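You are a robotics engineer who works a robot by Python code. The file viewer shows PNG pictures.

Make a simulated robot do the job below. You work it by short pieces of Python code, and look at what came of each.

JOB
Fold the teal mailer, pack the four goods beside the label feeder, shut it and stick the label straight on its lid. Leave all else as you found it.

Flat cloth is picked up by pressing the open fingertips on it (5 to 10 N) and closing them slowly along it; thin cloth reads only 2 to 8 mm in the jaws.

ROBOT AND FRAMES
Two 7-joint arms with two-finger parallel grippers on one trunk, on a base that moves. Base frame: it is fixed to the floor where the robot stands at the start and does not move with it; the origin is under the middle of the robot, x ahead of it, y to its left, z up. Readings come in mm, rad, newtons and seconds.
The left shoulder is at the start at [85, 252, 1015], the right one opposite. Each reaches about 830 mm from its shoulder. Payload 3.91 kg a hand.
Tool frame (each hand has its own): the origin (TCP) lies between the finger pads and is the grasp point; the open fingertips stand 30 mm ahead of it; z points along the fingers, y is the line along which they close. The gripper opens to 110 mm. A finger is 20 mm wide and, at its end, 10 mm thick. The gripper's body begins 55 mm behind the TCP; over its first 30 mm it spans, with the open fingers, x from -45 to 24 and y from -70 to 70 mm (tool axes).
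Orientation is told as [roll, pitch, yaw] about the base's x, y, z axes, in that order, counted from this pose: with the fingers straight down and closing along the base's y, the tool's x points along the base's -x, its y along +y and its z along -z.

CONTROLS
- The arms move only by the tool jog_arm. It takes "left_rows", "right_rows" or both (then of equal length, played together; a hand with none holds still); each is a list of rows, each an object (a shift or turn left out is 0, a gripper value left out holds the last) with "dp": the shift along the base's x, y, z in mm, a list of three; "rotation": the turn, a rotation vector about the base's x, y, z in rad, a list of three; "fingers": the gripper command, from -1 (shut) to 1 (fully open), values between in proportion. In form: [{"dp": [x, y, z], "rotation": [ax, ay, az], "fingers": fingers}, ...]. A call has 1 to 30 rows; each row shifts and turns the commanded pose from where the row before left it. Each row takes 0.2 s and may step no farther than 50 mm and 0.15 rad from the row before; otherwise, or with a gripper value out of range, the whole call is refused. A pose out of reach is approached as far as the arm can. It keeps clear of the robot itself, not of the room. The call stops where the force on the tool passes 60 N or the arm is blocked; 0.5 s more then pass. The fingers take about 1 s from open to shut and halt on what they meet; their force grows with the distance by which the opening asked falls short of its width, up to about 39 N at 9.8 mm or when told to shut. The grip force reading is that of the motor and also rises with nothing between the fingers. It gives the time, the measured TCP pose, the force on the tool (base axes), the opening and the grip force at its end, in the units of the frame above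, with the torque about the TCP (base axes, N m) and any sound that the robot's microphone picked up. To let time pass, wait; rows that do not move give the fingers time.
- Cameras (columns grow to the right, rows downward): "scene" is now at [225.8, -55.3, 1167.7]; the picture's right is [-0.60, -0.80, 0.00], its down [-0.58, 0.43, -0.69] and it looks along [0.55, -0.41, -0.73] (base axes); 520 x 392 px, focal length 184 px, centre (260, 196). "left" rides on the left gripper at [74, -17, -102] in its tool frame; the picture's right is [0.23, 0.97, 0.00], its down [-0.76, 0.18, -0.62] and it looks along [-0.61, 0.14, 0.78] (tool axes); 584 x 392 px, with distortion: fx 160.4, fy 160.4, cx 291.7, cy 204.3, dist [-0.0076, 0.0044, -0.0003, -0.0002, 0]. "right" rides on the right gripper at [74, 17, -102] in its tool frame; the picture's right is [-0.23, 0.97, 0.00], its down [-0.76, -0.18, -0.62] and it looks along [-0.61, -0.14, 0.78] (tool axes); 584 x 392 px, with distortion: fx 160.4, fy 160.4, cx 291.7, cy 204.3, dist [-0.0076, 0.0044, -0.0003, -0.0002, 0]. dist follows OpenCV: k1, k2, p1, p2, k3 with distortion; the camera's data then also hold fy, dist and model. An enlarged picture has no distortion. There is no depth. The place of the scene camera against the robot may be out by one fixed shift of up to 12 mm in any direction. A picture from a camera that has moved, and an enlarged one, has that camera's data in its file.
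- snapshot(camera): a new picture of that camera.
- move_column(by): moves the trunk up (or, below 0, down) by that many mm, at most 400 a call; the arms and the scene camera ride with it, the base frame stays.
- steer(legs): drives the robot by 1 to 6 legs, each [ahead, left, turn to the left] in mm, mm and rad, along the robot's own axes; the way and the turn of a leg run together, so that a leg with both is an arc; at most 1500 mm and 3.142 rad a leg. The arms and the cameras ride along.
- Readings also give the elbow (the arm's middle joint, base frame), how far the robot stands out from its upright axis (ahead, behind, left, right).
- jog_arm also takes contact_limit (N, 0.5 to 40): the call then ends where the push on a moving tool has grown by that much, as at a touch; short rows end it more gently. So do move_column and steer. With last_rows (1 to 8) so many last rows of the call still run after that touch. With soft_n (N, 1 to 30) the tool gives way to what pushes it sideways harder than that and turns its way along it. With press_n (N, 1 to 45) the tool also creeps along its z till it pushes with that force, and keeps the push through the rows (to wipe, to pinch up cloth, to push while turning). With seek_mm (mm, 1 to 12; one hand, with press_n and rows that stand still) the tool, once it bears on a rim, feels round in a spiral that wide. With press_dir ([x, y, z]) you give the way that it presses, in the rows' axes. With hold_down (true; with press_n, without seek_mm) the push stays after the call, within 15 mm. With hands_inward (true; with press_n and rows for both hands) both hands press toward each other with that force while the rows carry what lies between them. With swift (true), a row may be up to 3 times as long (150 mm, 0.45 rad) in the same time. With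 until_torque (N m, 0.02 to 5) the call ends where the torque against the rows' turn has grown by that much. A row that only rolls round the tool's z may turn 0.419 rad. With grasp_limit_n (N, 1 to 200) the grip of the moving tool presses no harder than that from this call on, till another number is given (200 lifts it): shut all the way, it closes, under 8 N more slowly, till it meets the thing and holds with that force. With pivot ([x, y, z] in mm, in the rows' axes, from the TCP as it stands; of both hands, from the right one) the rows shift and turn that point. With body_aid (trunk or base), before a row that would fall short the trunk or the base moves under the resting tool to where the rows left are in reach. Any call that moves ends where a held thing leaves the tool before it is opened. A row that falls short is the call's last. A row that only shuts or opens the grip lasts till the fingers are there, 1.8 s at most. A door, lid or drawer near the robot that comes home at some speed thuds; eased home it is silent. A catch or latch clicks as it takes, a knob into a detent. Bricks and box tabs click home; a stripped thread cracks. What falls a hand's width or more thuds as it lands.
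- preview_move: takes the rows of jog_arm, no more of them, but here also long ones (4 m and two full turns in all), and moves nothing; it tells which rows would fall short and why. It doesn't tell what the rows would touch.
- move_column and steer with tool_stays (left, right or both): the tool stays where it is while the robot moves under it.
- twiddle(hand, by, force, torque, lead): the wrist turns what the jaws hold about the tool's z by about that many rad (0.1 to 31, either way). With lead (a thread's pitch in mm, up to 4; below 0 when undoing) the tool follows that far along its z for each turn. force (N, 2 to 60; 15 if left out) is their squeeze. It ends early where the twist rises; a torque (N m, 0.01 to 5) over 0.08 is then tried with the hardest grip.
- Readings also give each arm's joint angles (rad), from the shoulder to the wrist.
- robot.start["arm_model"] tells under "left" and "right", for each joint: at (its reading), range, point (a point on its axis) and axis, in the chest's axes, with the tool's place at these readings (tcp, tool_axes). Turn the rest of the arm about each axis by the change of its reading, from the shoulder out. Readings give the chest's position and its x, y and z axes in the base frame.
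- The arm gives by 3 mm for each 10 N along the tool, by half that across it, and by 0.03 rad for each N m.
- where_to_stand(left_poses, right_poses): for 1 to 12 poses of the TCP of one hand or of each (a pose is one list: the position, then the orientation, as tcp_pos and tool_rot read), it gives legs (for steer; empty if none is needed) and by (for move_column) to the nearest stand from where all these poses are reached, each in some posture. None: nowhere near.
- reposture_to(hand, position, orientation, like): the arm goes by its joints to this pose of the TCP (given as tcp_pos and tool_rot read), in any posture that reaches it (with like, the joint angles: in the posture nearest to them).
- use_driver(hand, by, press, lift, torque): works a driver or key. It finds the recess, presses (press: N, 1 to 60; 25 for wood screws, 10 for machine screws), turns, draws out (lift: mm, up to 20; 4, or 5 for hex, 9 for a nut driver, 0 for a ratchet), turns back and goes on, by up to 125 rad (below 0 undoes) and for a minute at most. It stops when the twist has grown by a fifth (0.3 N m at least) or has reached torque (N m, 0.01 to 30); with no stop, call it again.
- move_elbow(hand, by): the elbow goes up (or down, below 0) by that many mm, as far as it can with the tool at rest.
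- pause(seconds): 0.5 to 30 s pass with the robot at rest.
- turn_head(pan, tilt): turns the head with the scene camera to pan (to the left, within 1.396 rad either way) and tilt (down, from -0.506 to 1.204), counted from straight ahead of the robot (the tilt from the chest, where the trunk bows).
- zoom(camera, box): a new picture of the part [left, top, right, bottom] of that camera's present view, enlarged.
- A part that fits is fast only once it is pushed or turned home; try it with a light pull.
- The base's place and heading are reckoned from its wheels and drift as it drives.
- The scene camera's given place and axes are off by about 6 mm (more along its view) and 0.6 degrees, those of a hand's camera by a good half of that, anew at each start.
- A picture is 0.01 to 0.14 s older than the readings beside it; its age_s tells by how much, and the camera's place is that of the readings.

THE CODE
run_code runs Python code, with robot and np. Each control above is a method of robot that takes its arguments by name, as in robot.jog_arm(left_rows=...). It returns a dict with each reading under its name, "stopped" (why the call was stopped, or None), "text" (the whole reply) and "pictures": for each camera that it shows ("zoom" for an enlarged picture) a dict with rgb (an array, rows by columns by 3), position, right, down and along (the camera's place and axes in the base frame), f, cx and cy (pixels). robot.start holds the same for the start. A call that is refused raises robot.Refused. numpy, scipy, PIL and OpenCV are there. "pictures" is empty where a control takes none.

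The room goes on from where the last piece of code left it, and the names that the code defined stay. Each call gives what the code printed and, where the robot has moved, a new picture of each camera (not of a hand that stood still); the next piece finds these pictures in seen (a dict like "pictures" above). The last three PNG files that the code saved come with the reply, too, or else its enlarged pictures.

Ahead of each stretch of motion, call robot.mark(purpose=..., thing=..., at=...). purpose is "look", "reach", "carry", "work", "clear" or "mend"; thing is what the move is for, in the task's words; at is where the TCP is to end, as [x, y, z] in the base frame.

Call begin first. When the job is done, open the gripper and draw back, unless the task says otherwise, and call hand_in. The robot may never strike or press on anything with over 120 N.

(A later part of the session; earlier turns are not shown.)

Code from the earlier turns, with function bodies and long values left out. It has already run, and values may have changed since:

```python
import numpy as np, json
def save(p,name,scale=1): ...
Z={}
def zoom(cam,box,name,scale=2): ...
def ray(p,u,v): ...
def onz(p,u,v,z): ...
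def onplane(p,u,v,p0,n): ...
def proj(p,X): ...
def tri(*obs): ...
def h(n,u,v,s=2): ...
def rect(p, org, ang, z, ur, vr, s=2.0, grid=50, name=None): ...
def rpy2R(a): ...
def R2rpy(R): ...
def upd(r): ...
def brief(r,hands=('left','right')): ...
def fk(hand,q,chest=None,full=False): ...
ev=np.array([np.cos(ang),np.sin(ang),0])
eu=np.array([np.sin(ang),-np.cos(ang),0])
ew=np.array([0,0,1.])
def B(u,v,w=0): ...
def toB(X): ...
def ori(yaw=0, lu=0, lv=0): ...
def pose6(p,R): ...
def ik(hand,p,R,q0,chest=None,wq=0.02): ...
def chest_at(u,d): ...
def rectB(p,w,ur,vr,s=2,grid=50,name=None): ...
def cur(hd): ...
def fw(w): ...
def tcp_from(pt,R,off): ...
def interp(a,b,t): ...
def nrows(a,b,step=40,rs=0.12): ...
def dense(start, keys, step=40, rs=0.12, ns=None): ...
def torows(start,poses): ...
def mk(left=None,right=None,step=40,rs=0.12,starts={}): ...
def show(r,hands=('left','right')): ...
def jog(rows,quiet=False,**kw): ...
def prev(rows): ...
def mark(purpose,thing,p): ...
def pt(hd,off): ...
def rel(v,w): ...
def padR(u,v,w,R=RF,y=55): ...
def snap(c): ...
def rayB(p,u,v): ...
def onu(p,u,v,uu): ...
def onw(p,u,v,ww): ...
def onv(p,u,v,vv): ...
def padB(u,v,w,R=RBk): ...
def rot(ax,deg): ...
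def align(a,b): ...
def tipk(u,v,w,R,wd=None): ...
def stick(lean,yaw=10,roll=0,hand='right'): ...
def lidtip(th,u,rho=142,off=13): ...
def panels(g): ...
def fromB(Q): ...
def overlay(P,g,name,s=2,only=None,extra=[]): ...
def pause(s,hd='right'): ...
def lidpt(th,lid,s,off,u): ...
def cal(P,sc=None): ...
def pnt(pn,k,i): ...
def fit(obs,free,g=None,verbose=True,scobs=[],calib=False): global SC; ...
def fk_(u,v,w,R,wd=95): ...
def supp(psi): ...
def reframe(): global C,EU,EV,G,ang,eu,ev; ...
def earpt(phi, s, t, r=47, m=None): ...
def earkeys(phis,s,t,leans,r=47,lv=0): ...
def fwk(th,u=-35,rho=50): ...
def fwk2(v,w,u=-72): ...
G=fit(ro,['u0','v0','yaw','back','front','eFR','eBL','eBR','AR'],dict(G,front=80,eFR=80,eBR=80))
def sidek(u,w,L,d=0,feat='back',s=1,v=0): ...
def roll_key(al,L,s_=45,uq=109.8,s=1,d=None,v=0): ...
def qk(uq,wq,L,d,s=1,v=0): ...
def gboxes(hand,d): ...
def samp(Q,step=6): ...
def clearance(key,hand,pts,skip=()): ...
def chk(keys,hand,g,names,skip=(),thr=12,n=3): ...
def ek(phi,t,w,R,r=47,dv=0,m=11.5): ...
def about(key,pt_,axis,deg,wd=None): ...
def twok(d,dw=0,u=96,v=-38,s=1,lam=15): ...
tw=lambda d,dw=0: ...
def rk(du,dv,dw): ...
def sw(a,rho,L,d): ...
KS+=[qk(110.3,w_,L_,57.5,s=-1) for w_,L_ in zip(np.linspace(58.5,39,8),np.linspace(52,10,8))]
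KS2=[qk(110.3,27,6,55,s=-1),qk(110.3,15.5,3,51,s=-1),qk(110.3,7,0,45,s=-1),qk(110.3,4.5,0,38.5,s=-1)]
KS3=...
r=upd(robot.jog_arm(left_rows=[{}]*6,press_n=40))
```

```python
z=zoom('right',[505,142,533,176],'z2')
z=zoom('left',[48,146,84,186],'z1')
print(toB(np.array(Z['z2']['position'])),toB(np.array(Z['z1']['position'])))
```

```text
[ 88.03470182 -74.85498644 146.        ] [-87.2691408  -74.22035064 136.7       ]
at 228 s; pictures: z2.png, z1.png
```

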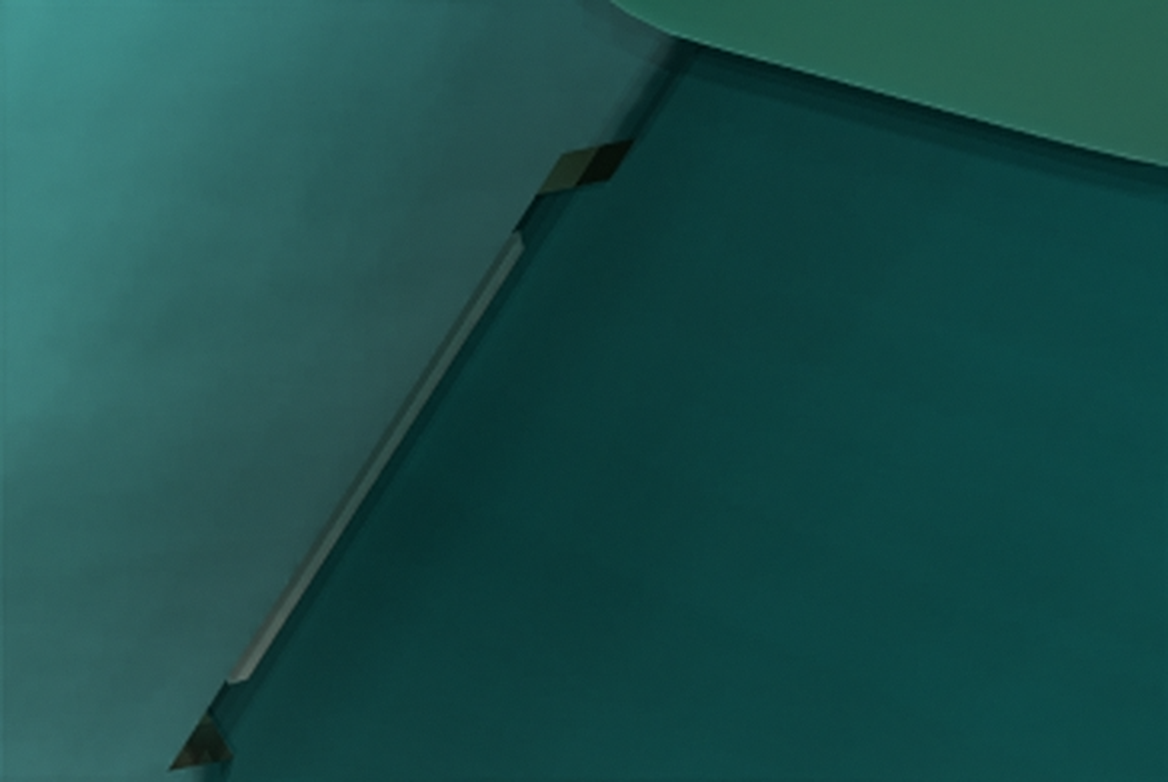

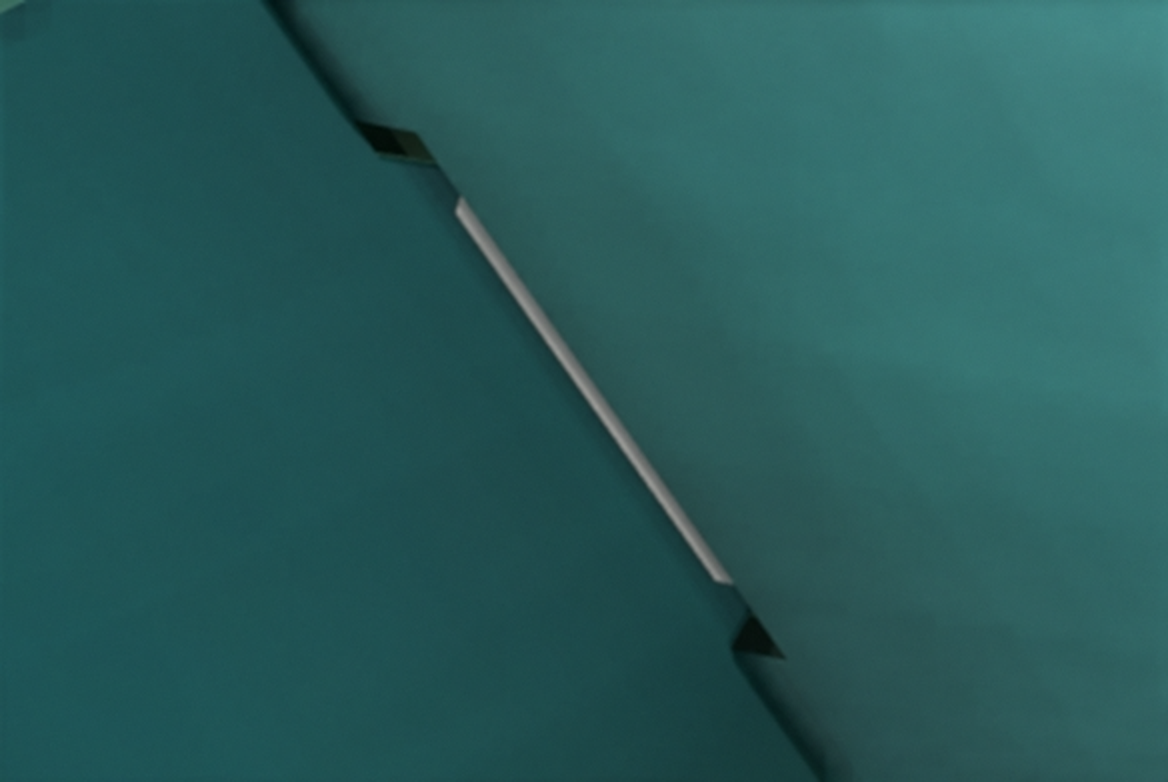

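```python
def depth(n,rim,edge,caps,s):
    a,b=[np.array(rayB(*h(n,*q))) for q in rim]
    f=lambda od,w: od[0]+od[1]*(w-od[0][2])/od[1][2]
    A,Bb=f(a,1.7),f(b,1.7); t=(Bb-A)/np.linalg.norm(Bb-A); nrm=np.array([t[1],-t[0],0])*s
    out=[]
    for q in edge+caps:
        o,d=rayB(*h(n,*q)); k=(1.3-(o-A)@nrm)/(d@nrm); out.append(round(float((o+k*d)[2]-1.7),2))
    return out
print('left side ',depth('z2',[(563,154),(168,770)],[(609,180),(233,757)],[(524,247),(247,680)],-1))
print('right side',depth('z1',[(416,133),(786,659)],[(377,153),(732,648)],[(456,211),(716,580)],1))
```

```text
left side  [0.85, 0.85, -0.38, -0.31]
right side [0.72, 0.67, -0.48, -0.45]
at 228 s; pictures: none, as the robot has not moved
```

```python
z=zoom('scene',[0,160,180,260],'z3')
for n in ('a3','c1'): print(n,toB(np.array(Z[n]['position'])))
rectB(cal(Z['z3']),5,(-780,-260),(-170,170),s=2,name='z4.png')
rectB(Z['c1'],8,(-780,-360),(-170,170),s=2,name='z5.png')
```

```text
a3 [-260.67908169 -295.24316033  337.5       ]
c1 [-248.57520656 -344.0651452   496.4       ]
at 228 s; pictures: z3.png, z4.png, z5.png
```

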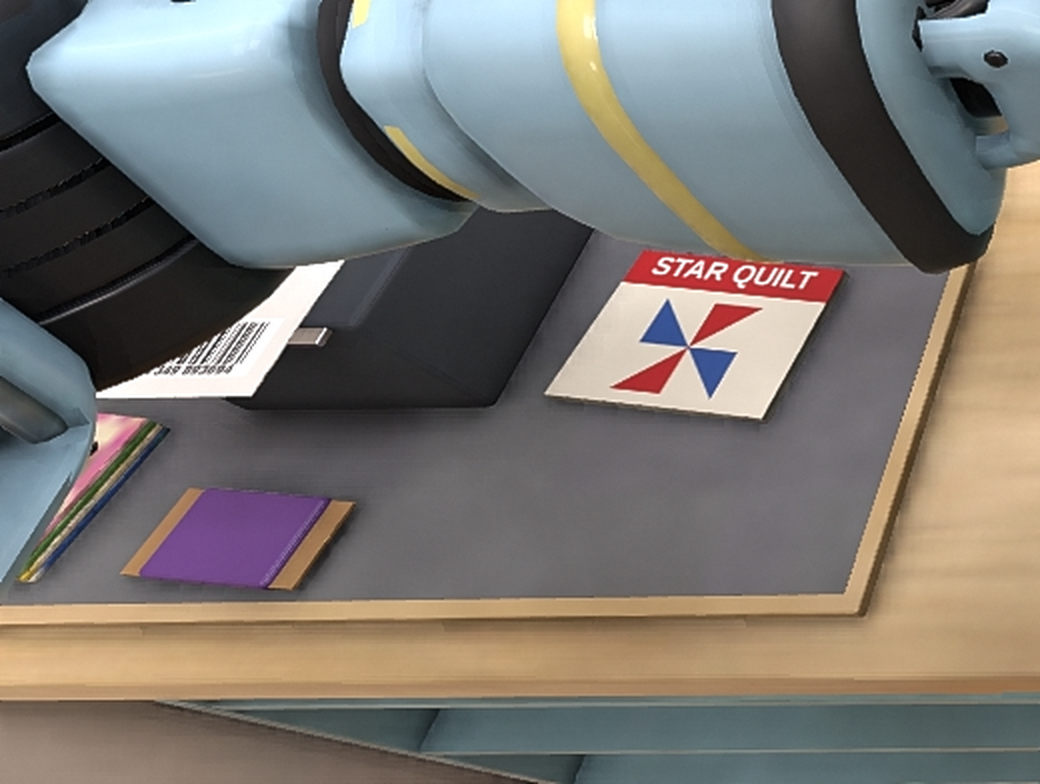

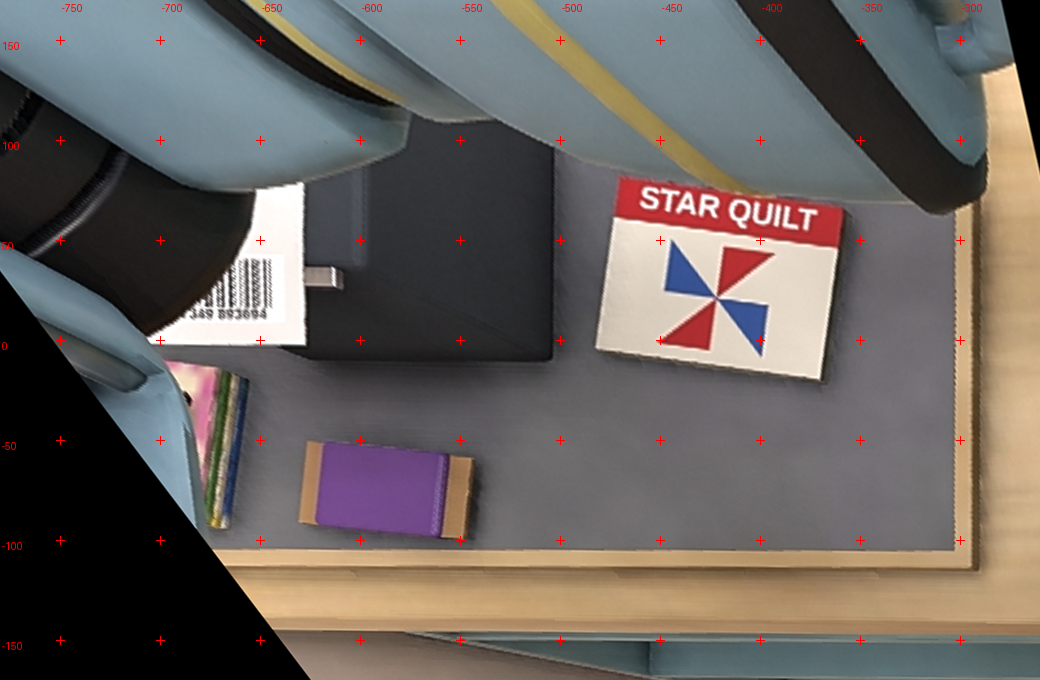

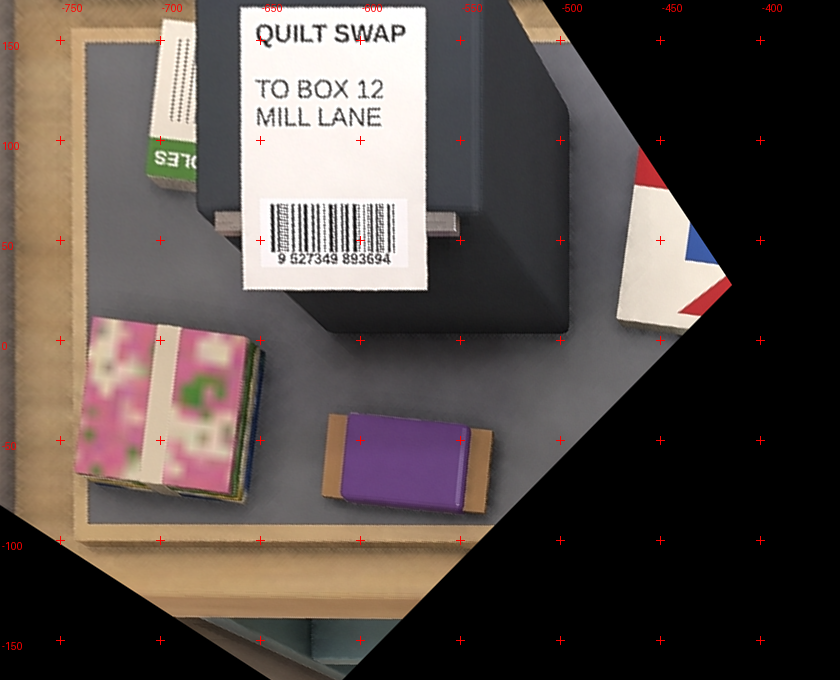

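```python
G.update(AL=90,BL=90,CL=90,eBL=90,eFL=90,back=85.5)
pL,RL=cur('left'); pR,RR=cur('right')
KL=[tipk(-105,0,50,ori(0,0,0),28),tipk(-108,0,84,ori(0,0,0),28),tipk(-170,0,100,ori(-15,0,0),50),tipk(-340,20,85,ori(-75,0,0),110),tipk(-419,31,50,ori(-97.5,0,0),110)]
KR=[tipk(105,0,55,ori(0,0,0),28),tipk(107,0,86,ori(0,0,0),28),tipk(150,0,100,ori(0,5,0),28),tipk(190,5,110,ori(0,15,0),28),tipk(190,5,110,ori(0,15,0),28)]
stL=(pL-ew*2+eu*1.5,ori(0,0,0),28); stR=(pR-eu*1.5,ori(0,0,0),28)
chk([stL]+KL,'left',G,['lid','dL','back','front','spL']); chk([stR]+KR,'right',G,['lid','dR','back','front','spR'])
rows=mk(left=KL,right=KR,starts={'left':stL,'right':stR},step=45,rs=0.14)
rows['left_rows']=[{'dp':[0,0,10.0]},{'fingers':fw(28)}]+rows['left_rows']; rows['right_rows']=[{'dp':[0,0,3.0]},{'fingers':fw(28)}]+rows['right_rows']
prev(rows)
mark('reach','booklet (STAR QUILT)',tipk(-419,31,5,ori(-97.5,0,0))[0])
r=jog(rows)
Pl=snap('left'); rectB(Pl,8,(-520,-300),(-70,130),s=4,grid=20,name='z4.png')
z=zoom('scene',[200,150,330,250],'z3')
```

```text
1 [-105.   -0.   50.] {'spL': (9.5, 'f-')}
2 [-108.    0.   84.] {'spL': (8.5, 'f-')}
1 [105.   0.  55.] {'spR': (9.5, 'f+')}
2 [107.   0.  86.] {'spR': (8.8, 'f+')}
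{'left_rows': 18, 'right_rows': 18} every row is in reach
t 232.8 stopped: None {}
  left tcpB [-419.2   30.3   76.6] tipB [-419.1   30.2   46.6] F_uvw [0.3 0.4 0. ] T [-0.01 -0.01 -0.04] w 109.9 g 0.1 q [ 1.84  1.25 -1.51  1.85  1.5  -1.5  -1.09]
  right tcpB [198.9   3.8 137.4] tipB [190.9   3.9 108.5] F_uvw [-0.2 -0.5  0.1] T [-0.   -0.03 -0.01] w 27.6 g 0.0 q [ 1.68  0.94 -1.14  2.06  1.61 -1.57  1.06]
  TEXT: ["left joints allow a turn about the tool's z of: [1.92, -4.014]", "right joints allow a turn about the tool's z of: [1.92, -4.014]"]
at 233 s; pictures: scene, right, left, z4.png, z3.png
```

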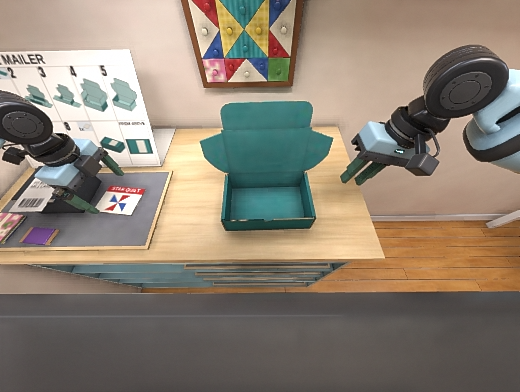

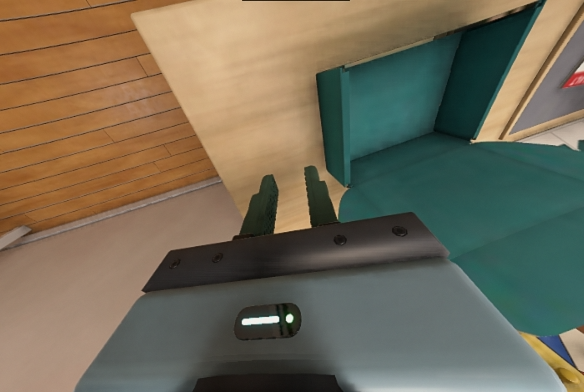

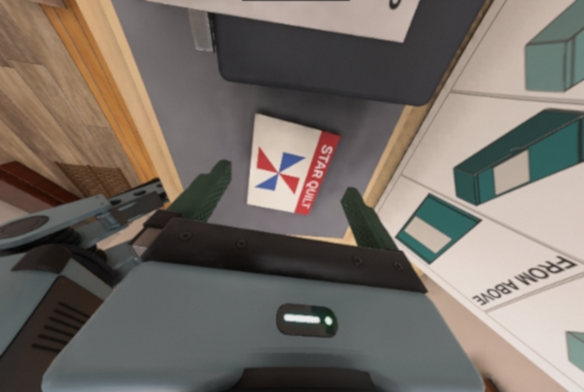

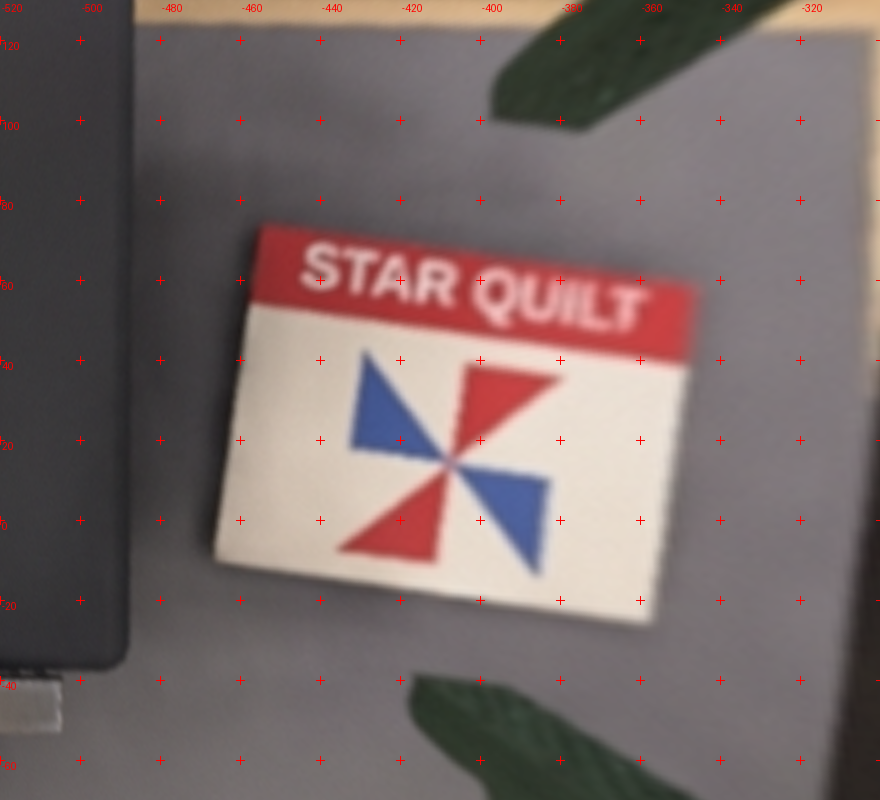

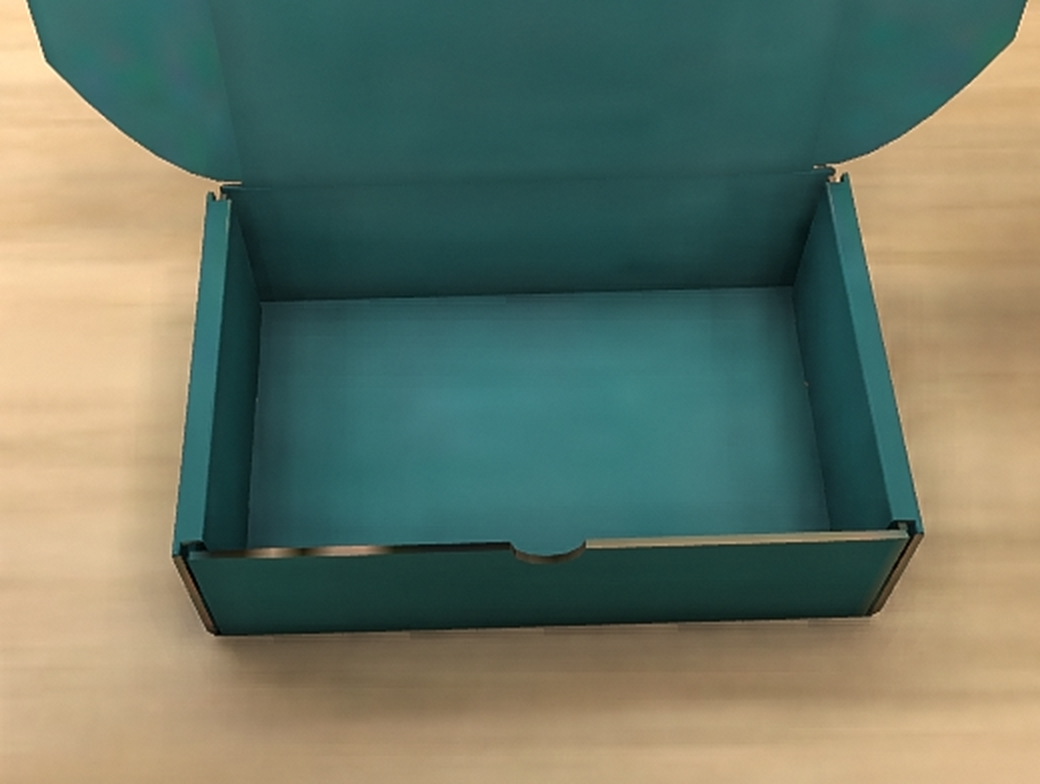

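```python
z=zoom('left',[225,95,365,235],'z1')
z=zoom('scene',[80,170,160,230],'z3')
```

```text
at 233 s; pictures: z1.png, z3.png
```

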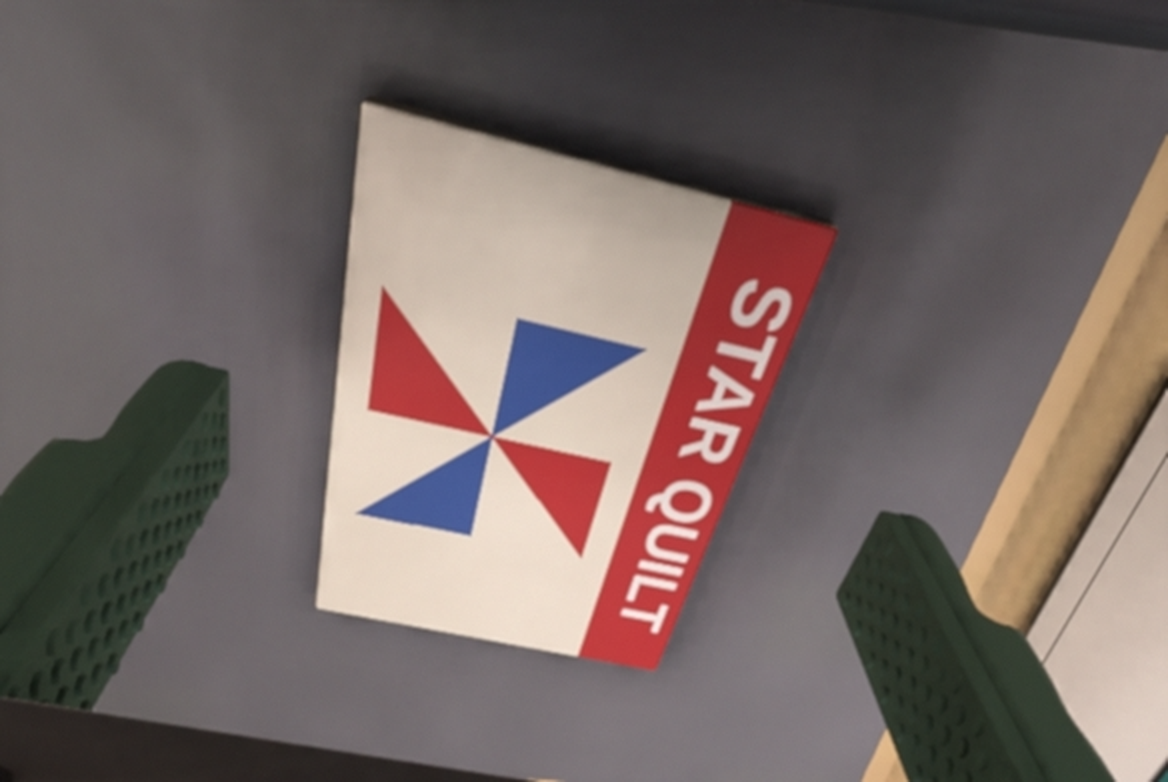

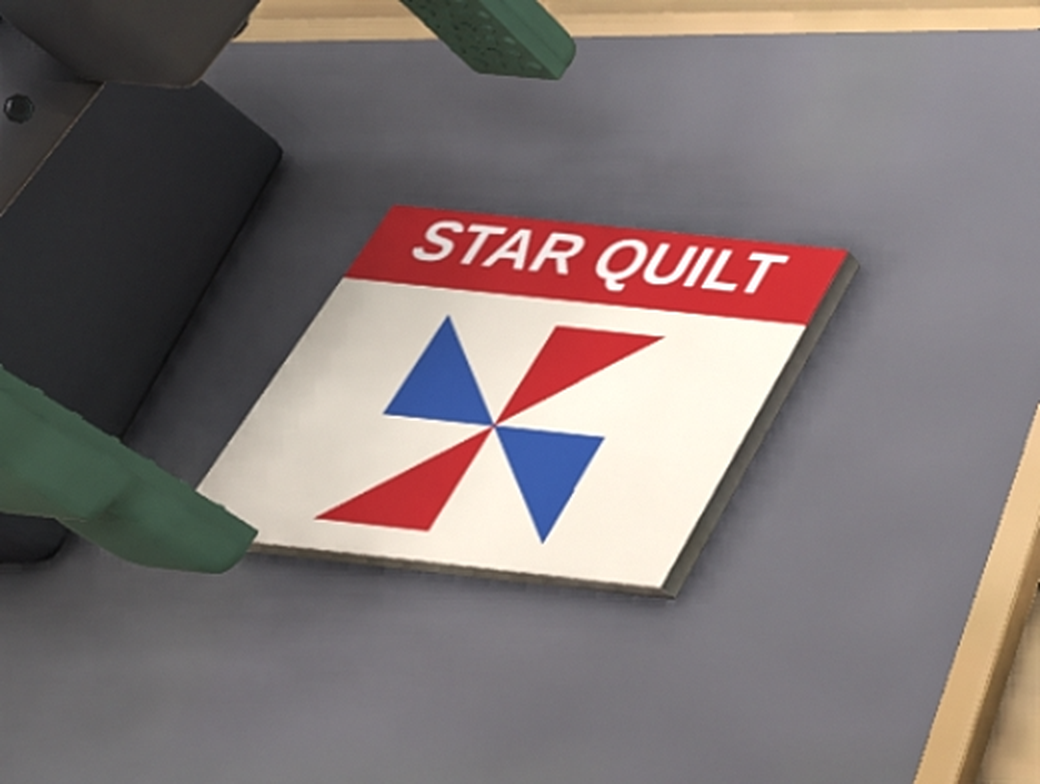

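```python
def hs(n,u,v): return (cal(Z[n]),)+h(n,u,v)[1:]
def triB(*o): X,e=tri(*o); return toB(X).round(1),e
for a,b in [((836,229),(395,206)),((656,670),(846,249)),((317,607),(662,588)),((492,436),(494,425))]:
    print(triB(h('z1',*a),hs('z3',*b)))
print('finger rear corners',triB(h('z1',880,512),hs('z3',478,73)),triB(h('z1',838,595),hs('z3',557,80)))
print([pt('left',[x,55,30]) for x in (10,-10)],[pt('left',[x,-55,30]) for x in (10,-10)])
print('finger front',triB(h('z1',229,470),hs('z3',258,532)))
t=onw(*hs('z3',662,588),12); print(t,onu(*hs('z3',677,598),t[0]))
```

```text
(array([-456.6,   71.5,   17.2]), [0.3, 0.3])
(array([-351.2,   58.5,   14.4]), [0.9, 0.9])
(array([-362.5,  -23.8,   13.4]), [0.5, 0.5])
(array([-411.6,   14.6,   15.7]), [0.3, 0.3])
finger rear corners (array([-420.7,   82.7,   48.8]), [1.1, 1.1]) (array([-402.7,   80.7,   48.5]), [1.0, 1.0])
[array([-422. ,   86.1,   46.5]), array([-402.1,   83.5,   46.5])] [array([-436.1,  -23. ,   46.7]), array([-416.3,  -25.6,   46.7])]
finger front (array([-418.3,  -27.1,   47.6]), [1.1, 1.1])
[-363.8  -23.5   12. ] [-363.8  -23.3    7. ]
at 233 s; pictures: none, as the robot has not moved
```

```python
Rb=ori(-97.5,0,0)
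K=[tipk(-410,26.5,24,Rb,102),tipk(-409.5,26,16,Rb,102)]
r=jog(mk(left=K,starts={'left':cur('left')+(110,)}),quiet=True)
r=jog({'left_rows':[{'dp':[0,0,-3.0]}]*4},contact_limit=3)
z=zoom('left',[200,90,390,240],'z1')
```

```text
t 235.8 stopped: stopped in row 4 (left hand): the force on the tool changed by as much as was asked; the commanded pose now lies on the row's line, as far along as the tool got {}
  left tcpB [-409.4   25.9   36.9] tipB [-409.4   25.8    6.9] F_uvw [ 0.6 -0.2  0.6] T [ 0.01 -0.02  0.04] w 101.8 g 0.0 q [ 1.76  1.23 -1.53  1.86  1.44 -1.42 -1.06]
  TEXT: ["left joints allow a turn about the tool's z of: [1.92, -4.014]", "stopped in row 4 (left hand): the force on the tool changed by as much as was asked; the commanded pose now lies on the row's line, as far along as the tool got"]
at 236 s; pictures: scene, left, z1.png
```

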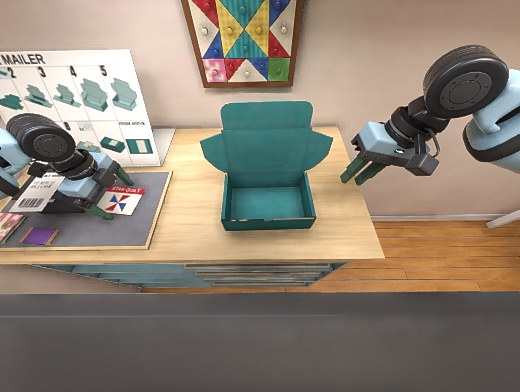

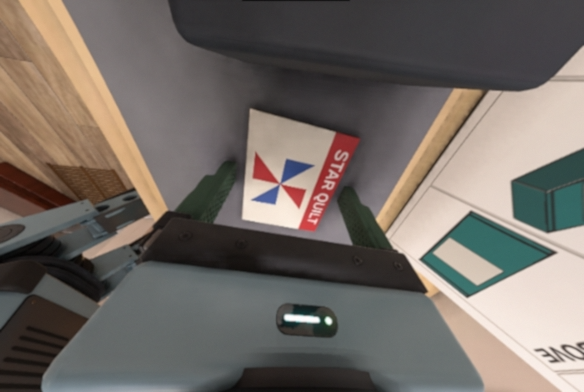

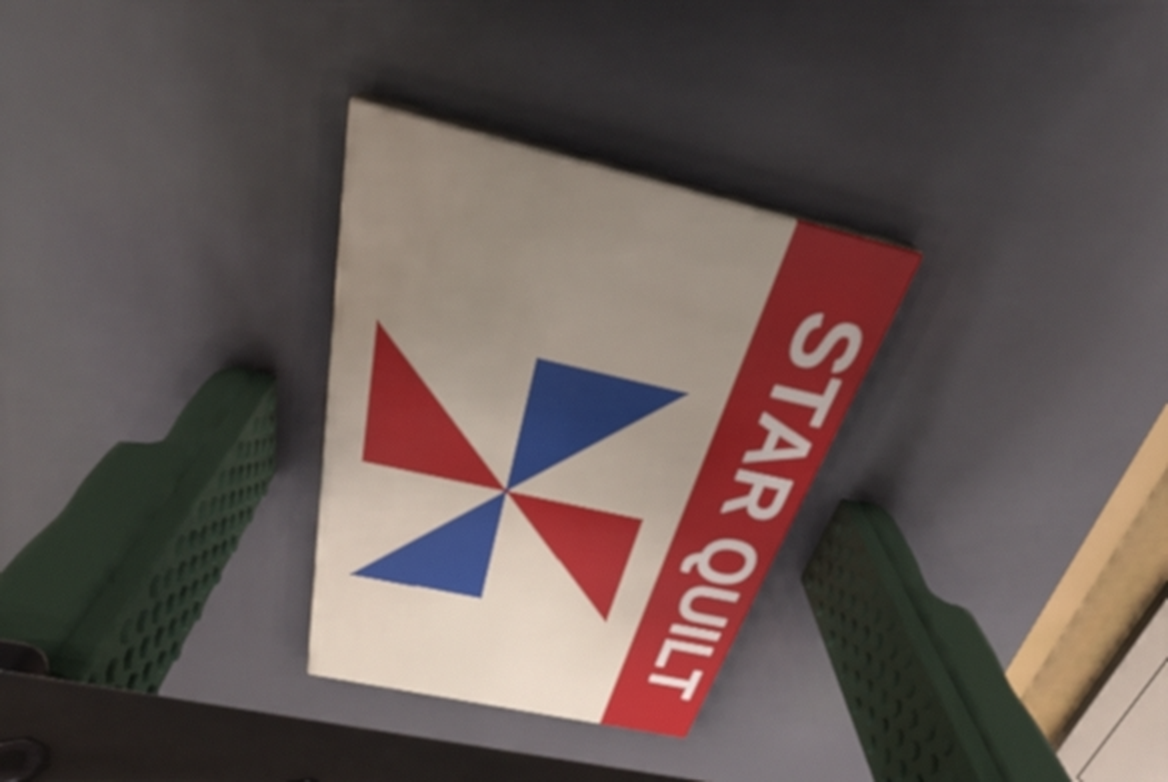

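```python
r=jog({'left_rows':[{'dp':[0,0,0.6],'fingers':fw(88)},{'fingers':fw(76)},{}]})
p,R=cur('left')
mark('carry','booklet (STAR QUILT)',tipk(32,5,3,ori(0,0,0))[0])
K=[(p+ew*12,R,76),tipk(-400,18,50,ori(-92,0,0),76)]
r=jog(mk(left=K,starts={'left':(p,R,76)}))
z=zoom('left',[200,90,390,240],'z1')
z=zoom('scene',[200,150,330,250],'z3'); overlay(cal(z),G,'z3.png')
```

```text
t 237.0 stopped: None {}
  left tcpB [-409.2   25.3   37.9] tipB [-409.2   25.3    7.9] F_uvw [-1.5 -0.6  1.5] T [-0.01  0.02 -0.01] w 83.9 g 31.2 q [ 1.76  1.24 -1.53  1.86  1.44 -1.42 -1.06]
  TEXT: ['left_mean force: [-1.44, 0.45, 1.75]', 'right_mean force: [0.3, 0.03, 0.11]', "left joints allow a turn about the tool's z of: [1.92, -4.014]"]
t 237.9 stopped: None {}
  left tcpB [-401.4   17.6   80.4] tipB [-401.4   17.6   50.4] F_uvw [-0.4  0.8 -0.4] T [-0.01 -0.02  0.01] w 83.9 g 30.9 q [ 1.82  1.26 -1.48  1.93  1.49 -1.52 -0.93]
  TEXT: ["left joints allow a turn about the tool's z of: [1.92, -3.84]"]
at 238 s; pictures: scene, left, z1.png, z3.png
```

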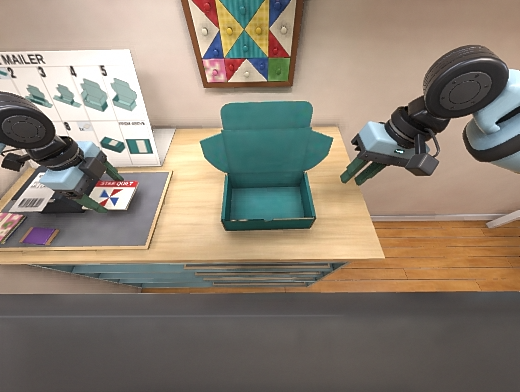

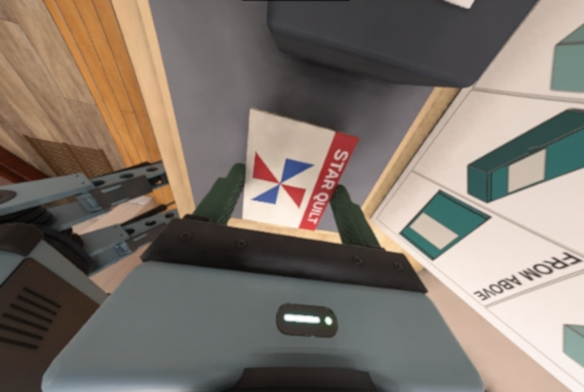

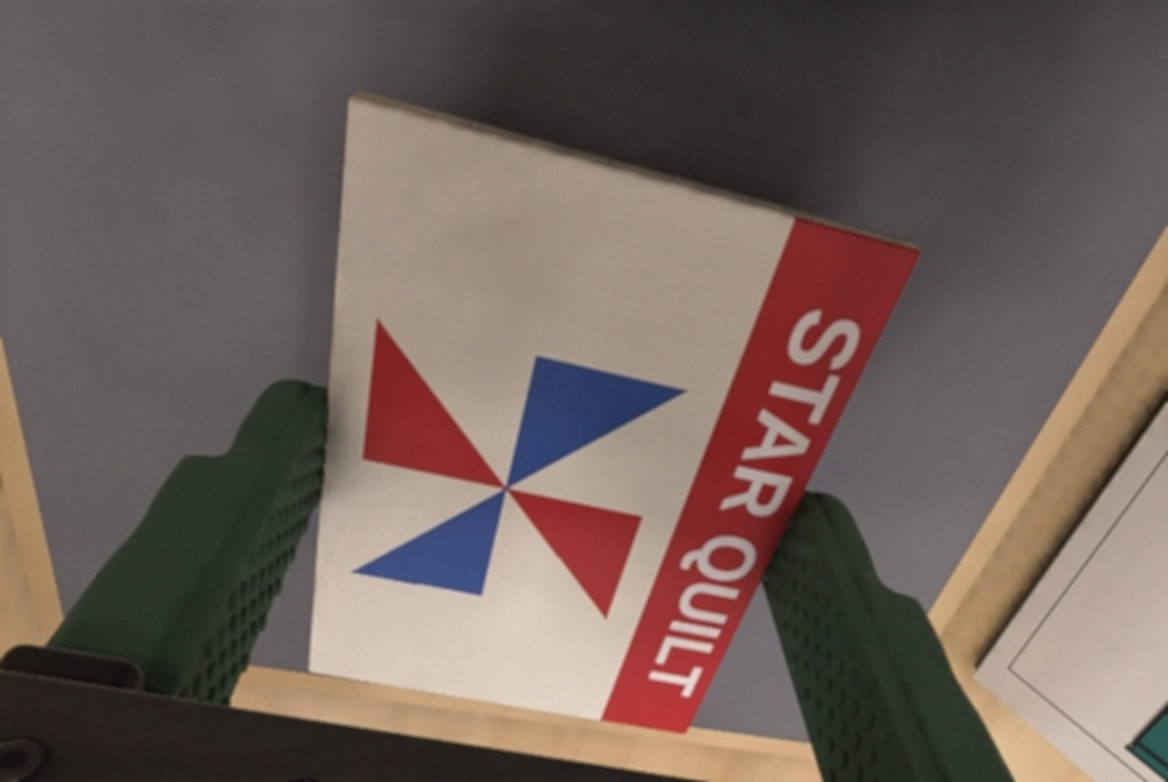

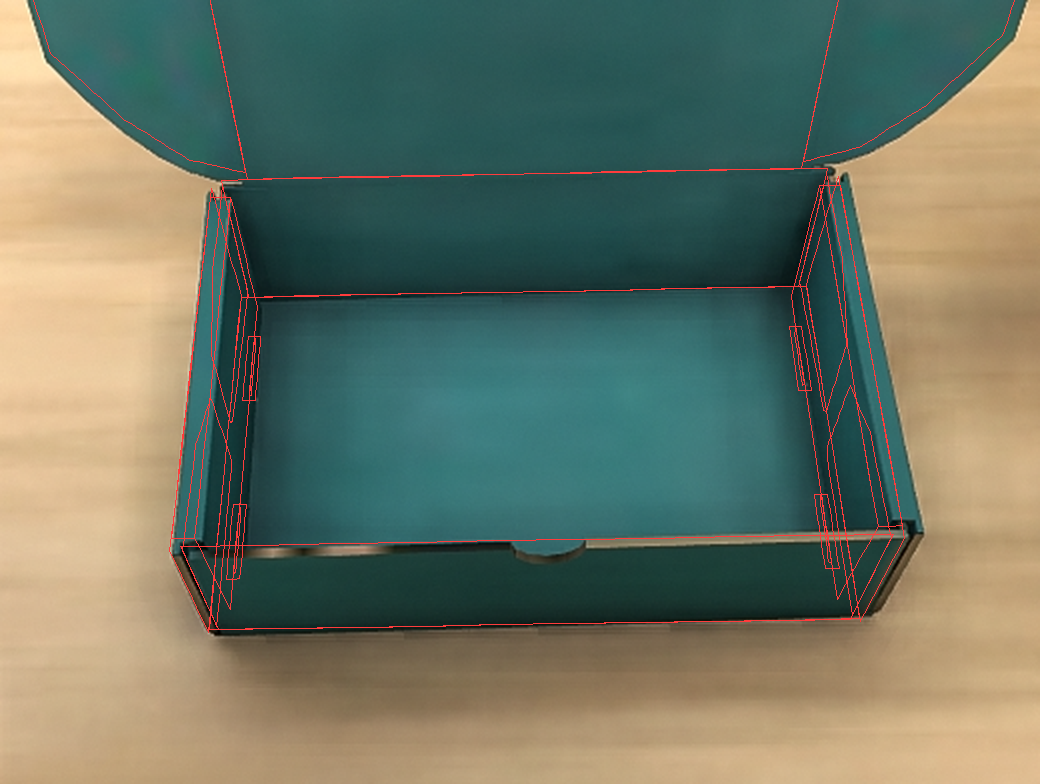

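```python
G.update(u0=1.5,v0=-0.5,yaw=0.4)
R_=ori(0.4,0,0)
K=[tipk(-330,0,88,ori(-72,0,0),76),tipk(-170,-10,100,ori(-28,0,0),76),tipk(-20,-2,98,ori(-2,0,0),76),tipk(25,3,88,R_,76),tipk(33,3,62,R_,76),tipk(33,3,14,R_,76)]
st=cur('left')+(76,)
chk([st]+[(k[0],k[1],84) for k in K],'left',G,['lid','dL','dR','back','front','spL','spR','inR'],thr=10)
rows=mk(left=K,starts={'left':st},step=45,rs=0.13); prev(rows)
r=jog(rows)
z=zoom('left',[180,70,410,240],'z1')
```

```text
{'left_rows': 18} every row is in reach
t 241.9 stopped: None {}
  left tcpB [34.5  1.6 43.9] tipB [34.6  1.5 13.9] F_uvw [ 0.3  0.2 -0.5] T [-0.01 -0.04  0.01] w 83.9 g 30.9 q [ 1.81  0.12 -1.59  1.62  1.39 -1.54  1.52]
  TEXT: ["left joints allow a turn about the tool's z of: [4.538, -1.571]"]
at 242 s; pictures: scene, left, z1.png
```

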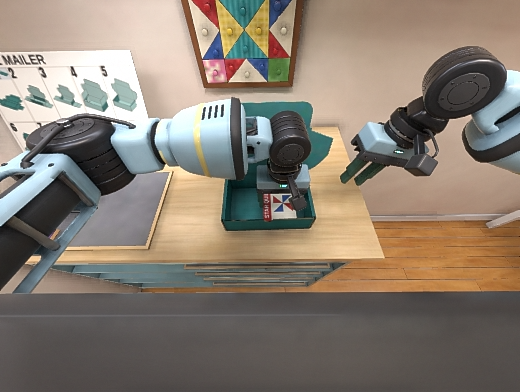

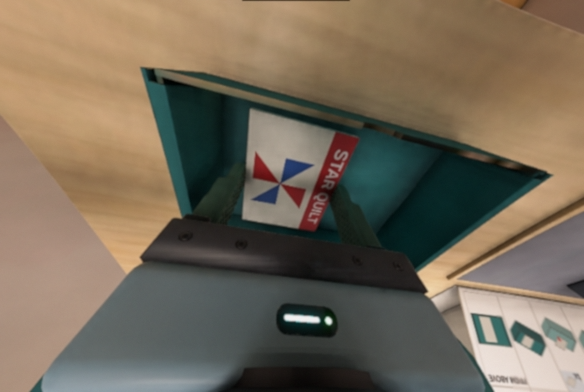

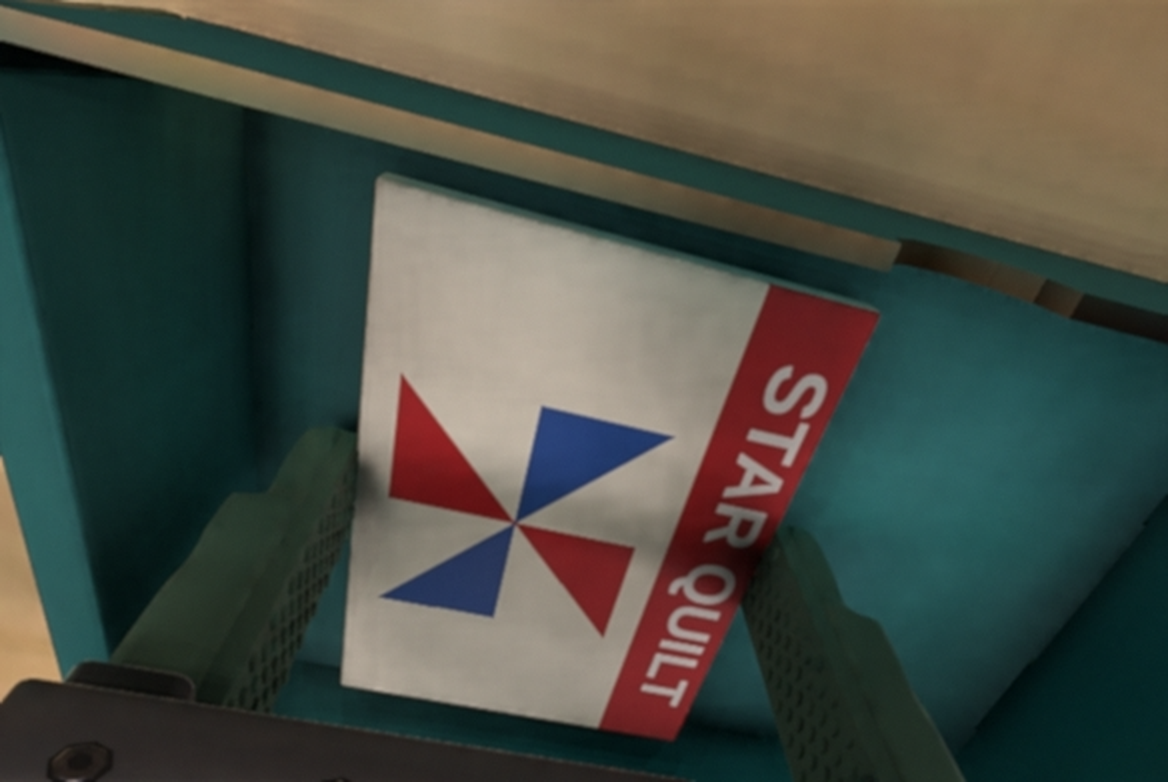

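```python
r=jog({'left_rows':[{'dp':list(ev*2-ew*4)},{'dp':list(ev*1-ew*3)},{'dp':list(-ew*3)},{'dp':list(-ew*2.5)}]},contact_limit=2.5)
p,R=cur('left')
Rr=ori(-6,0,-15)
K=[(p+ew*30,R,91),tipk(28,0,84,ori(0,0,0),91),tipk(-40,-20,100,ori(0,0,-3),95),tipk(-450,-75,105,ori(-5,0,-13),104),tipk(-565,-78,75,Rr,104)]
chk([(p,R,91)]+K,'left',G,['lid','dL','dR','back','front','spL','spR','inR'],thr=8)
rows=mk(left=K,starts={'left':(p,R,91)},step=48); rows['left_rows']=[{'fingers':fw(91)}]+rows['left_rows']; prev(rows)
mark('clear','booklet (STAR QUILT)',K[1][0])
n=4
r=jog({'left_rows':rows['left_rows'][:n]})
z=zoom('left',[180,70,410,240],'z1')
```

```text
t 243.4 stopped: stopped in row 4 (left hand): the force on the tool changed by as much as was asked; the commanded pose now lies on the row's line, as far along as the tool got {}
  left tcpB [34.2  5.9 33.6] tipB [34.4  5.8  3.6] F_uvw [ 0.7 -0.1  0.4] T [ 0.05  0.03 -0.03] w 83.9 g 31.2 q [ 1.79  0.12 -1.6   1.6   1.37 -1.52  1.5 ]
  TEXT: ["left joints allow a turn about the tool's z of: [4.538, -1.745]", "stopped in row 4 (left hand): the force on the tool changed by as much as was asked; the commanded pose now lies on the row's line, as far along as the tool got"]
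1 [34.  6. 34.] {'spR': (7.3, 'F-'), 'inR': (7.3, 'F-')}
{'left_rows': 18} every row is in reach
t 245.0 stopped: None {}
  left tcpB [ 26.3   0.4 113.5] tipB [26.2  0.3 83.5] F_uvw [-0.3  0.2 -0.3] T [-0.    0.01  0.01] w 91.0 g 0.0 q [ 1.9   0.14 -1.48  1.68  1.48 -1.66  1.54]
  TEXT: ["left joints allow a turn about the tool's z of: [4.538, -1.571]"]
at 245 s; pictures: scene, left, z1.png
```

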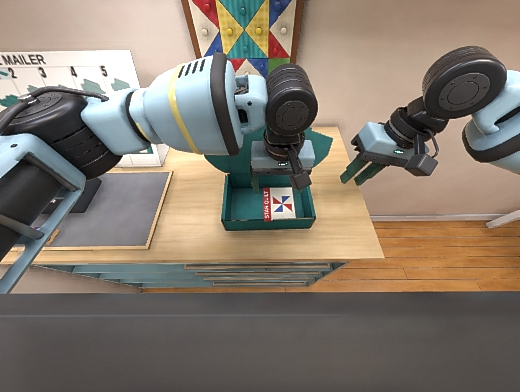

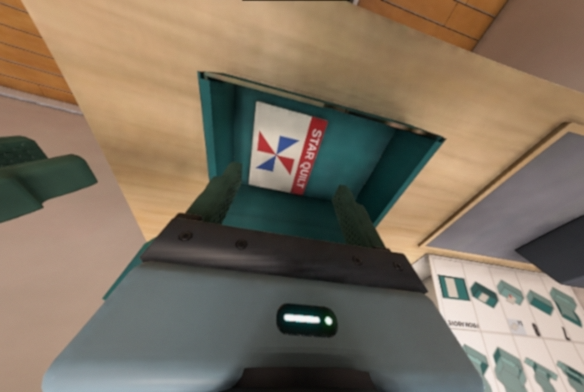

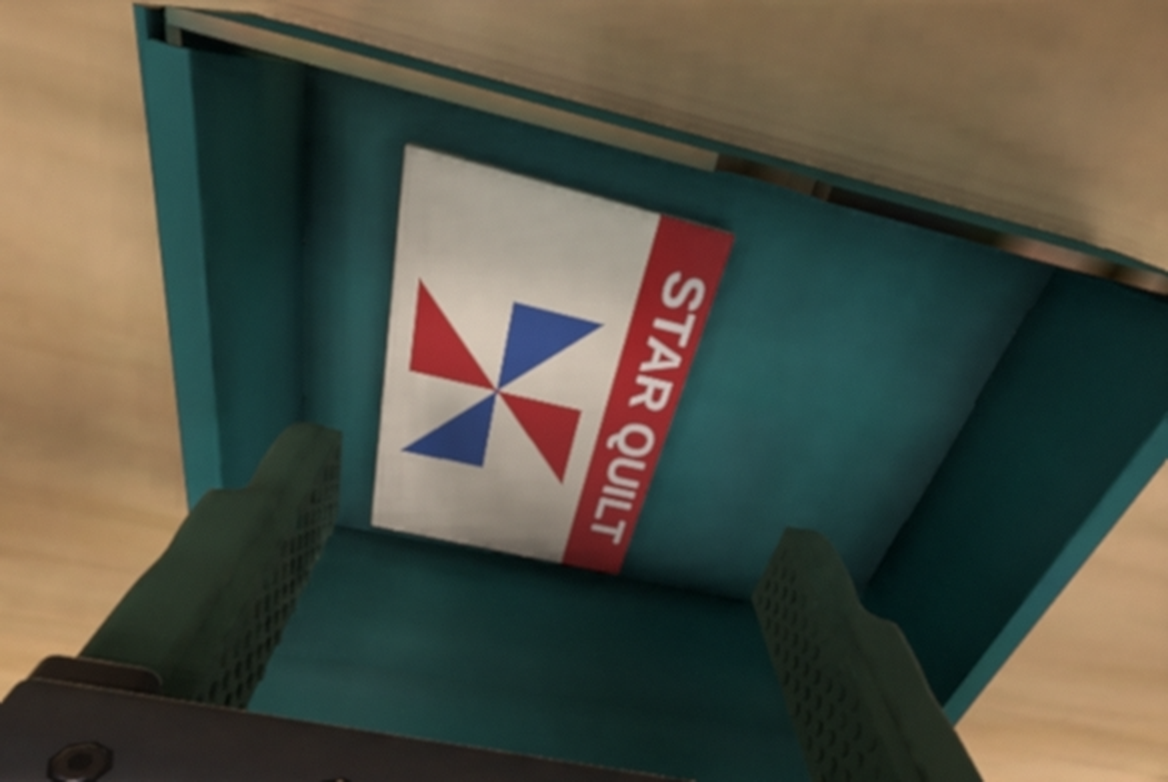

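```python
mark('reach','ribbon card',tipk(-577,-76,8,Rr)[0])
r=jog({'left_rows':rows['left_rows'][n:]})
Pl=snap('left'); save(Pl,'l.png',2); Pl_a=Pl
z=zoom('scene',[0,150,130,255],'z3')
```

```text
t 248.3 stopped: None {}
  left tcpB [-565.7  -84.8  104.9] tipB [-565.9  -76.9   75.9] F_uvw [ 0.2 -0.4 -0.7] T [ 0.03 -0.01  0.01] w 103.9 g 0.2 q [ 1.85  1.88 -1.52  2.05  1.51 -1.21  0.1 ]
  TEXT: ["left joints allow a turn about the tool's z of: [2.967, -2.793]"]
at 248 s; pictures: scene, left, l.png, z3.png
```

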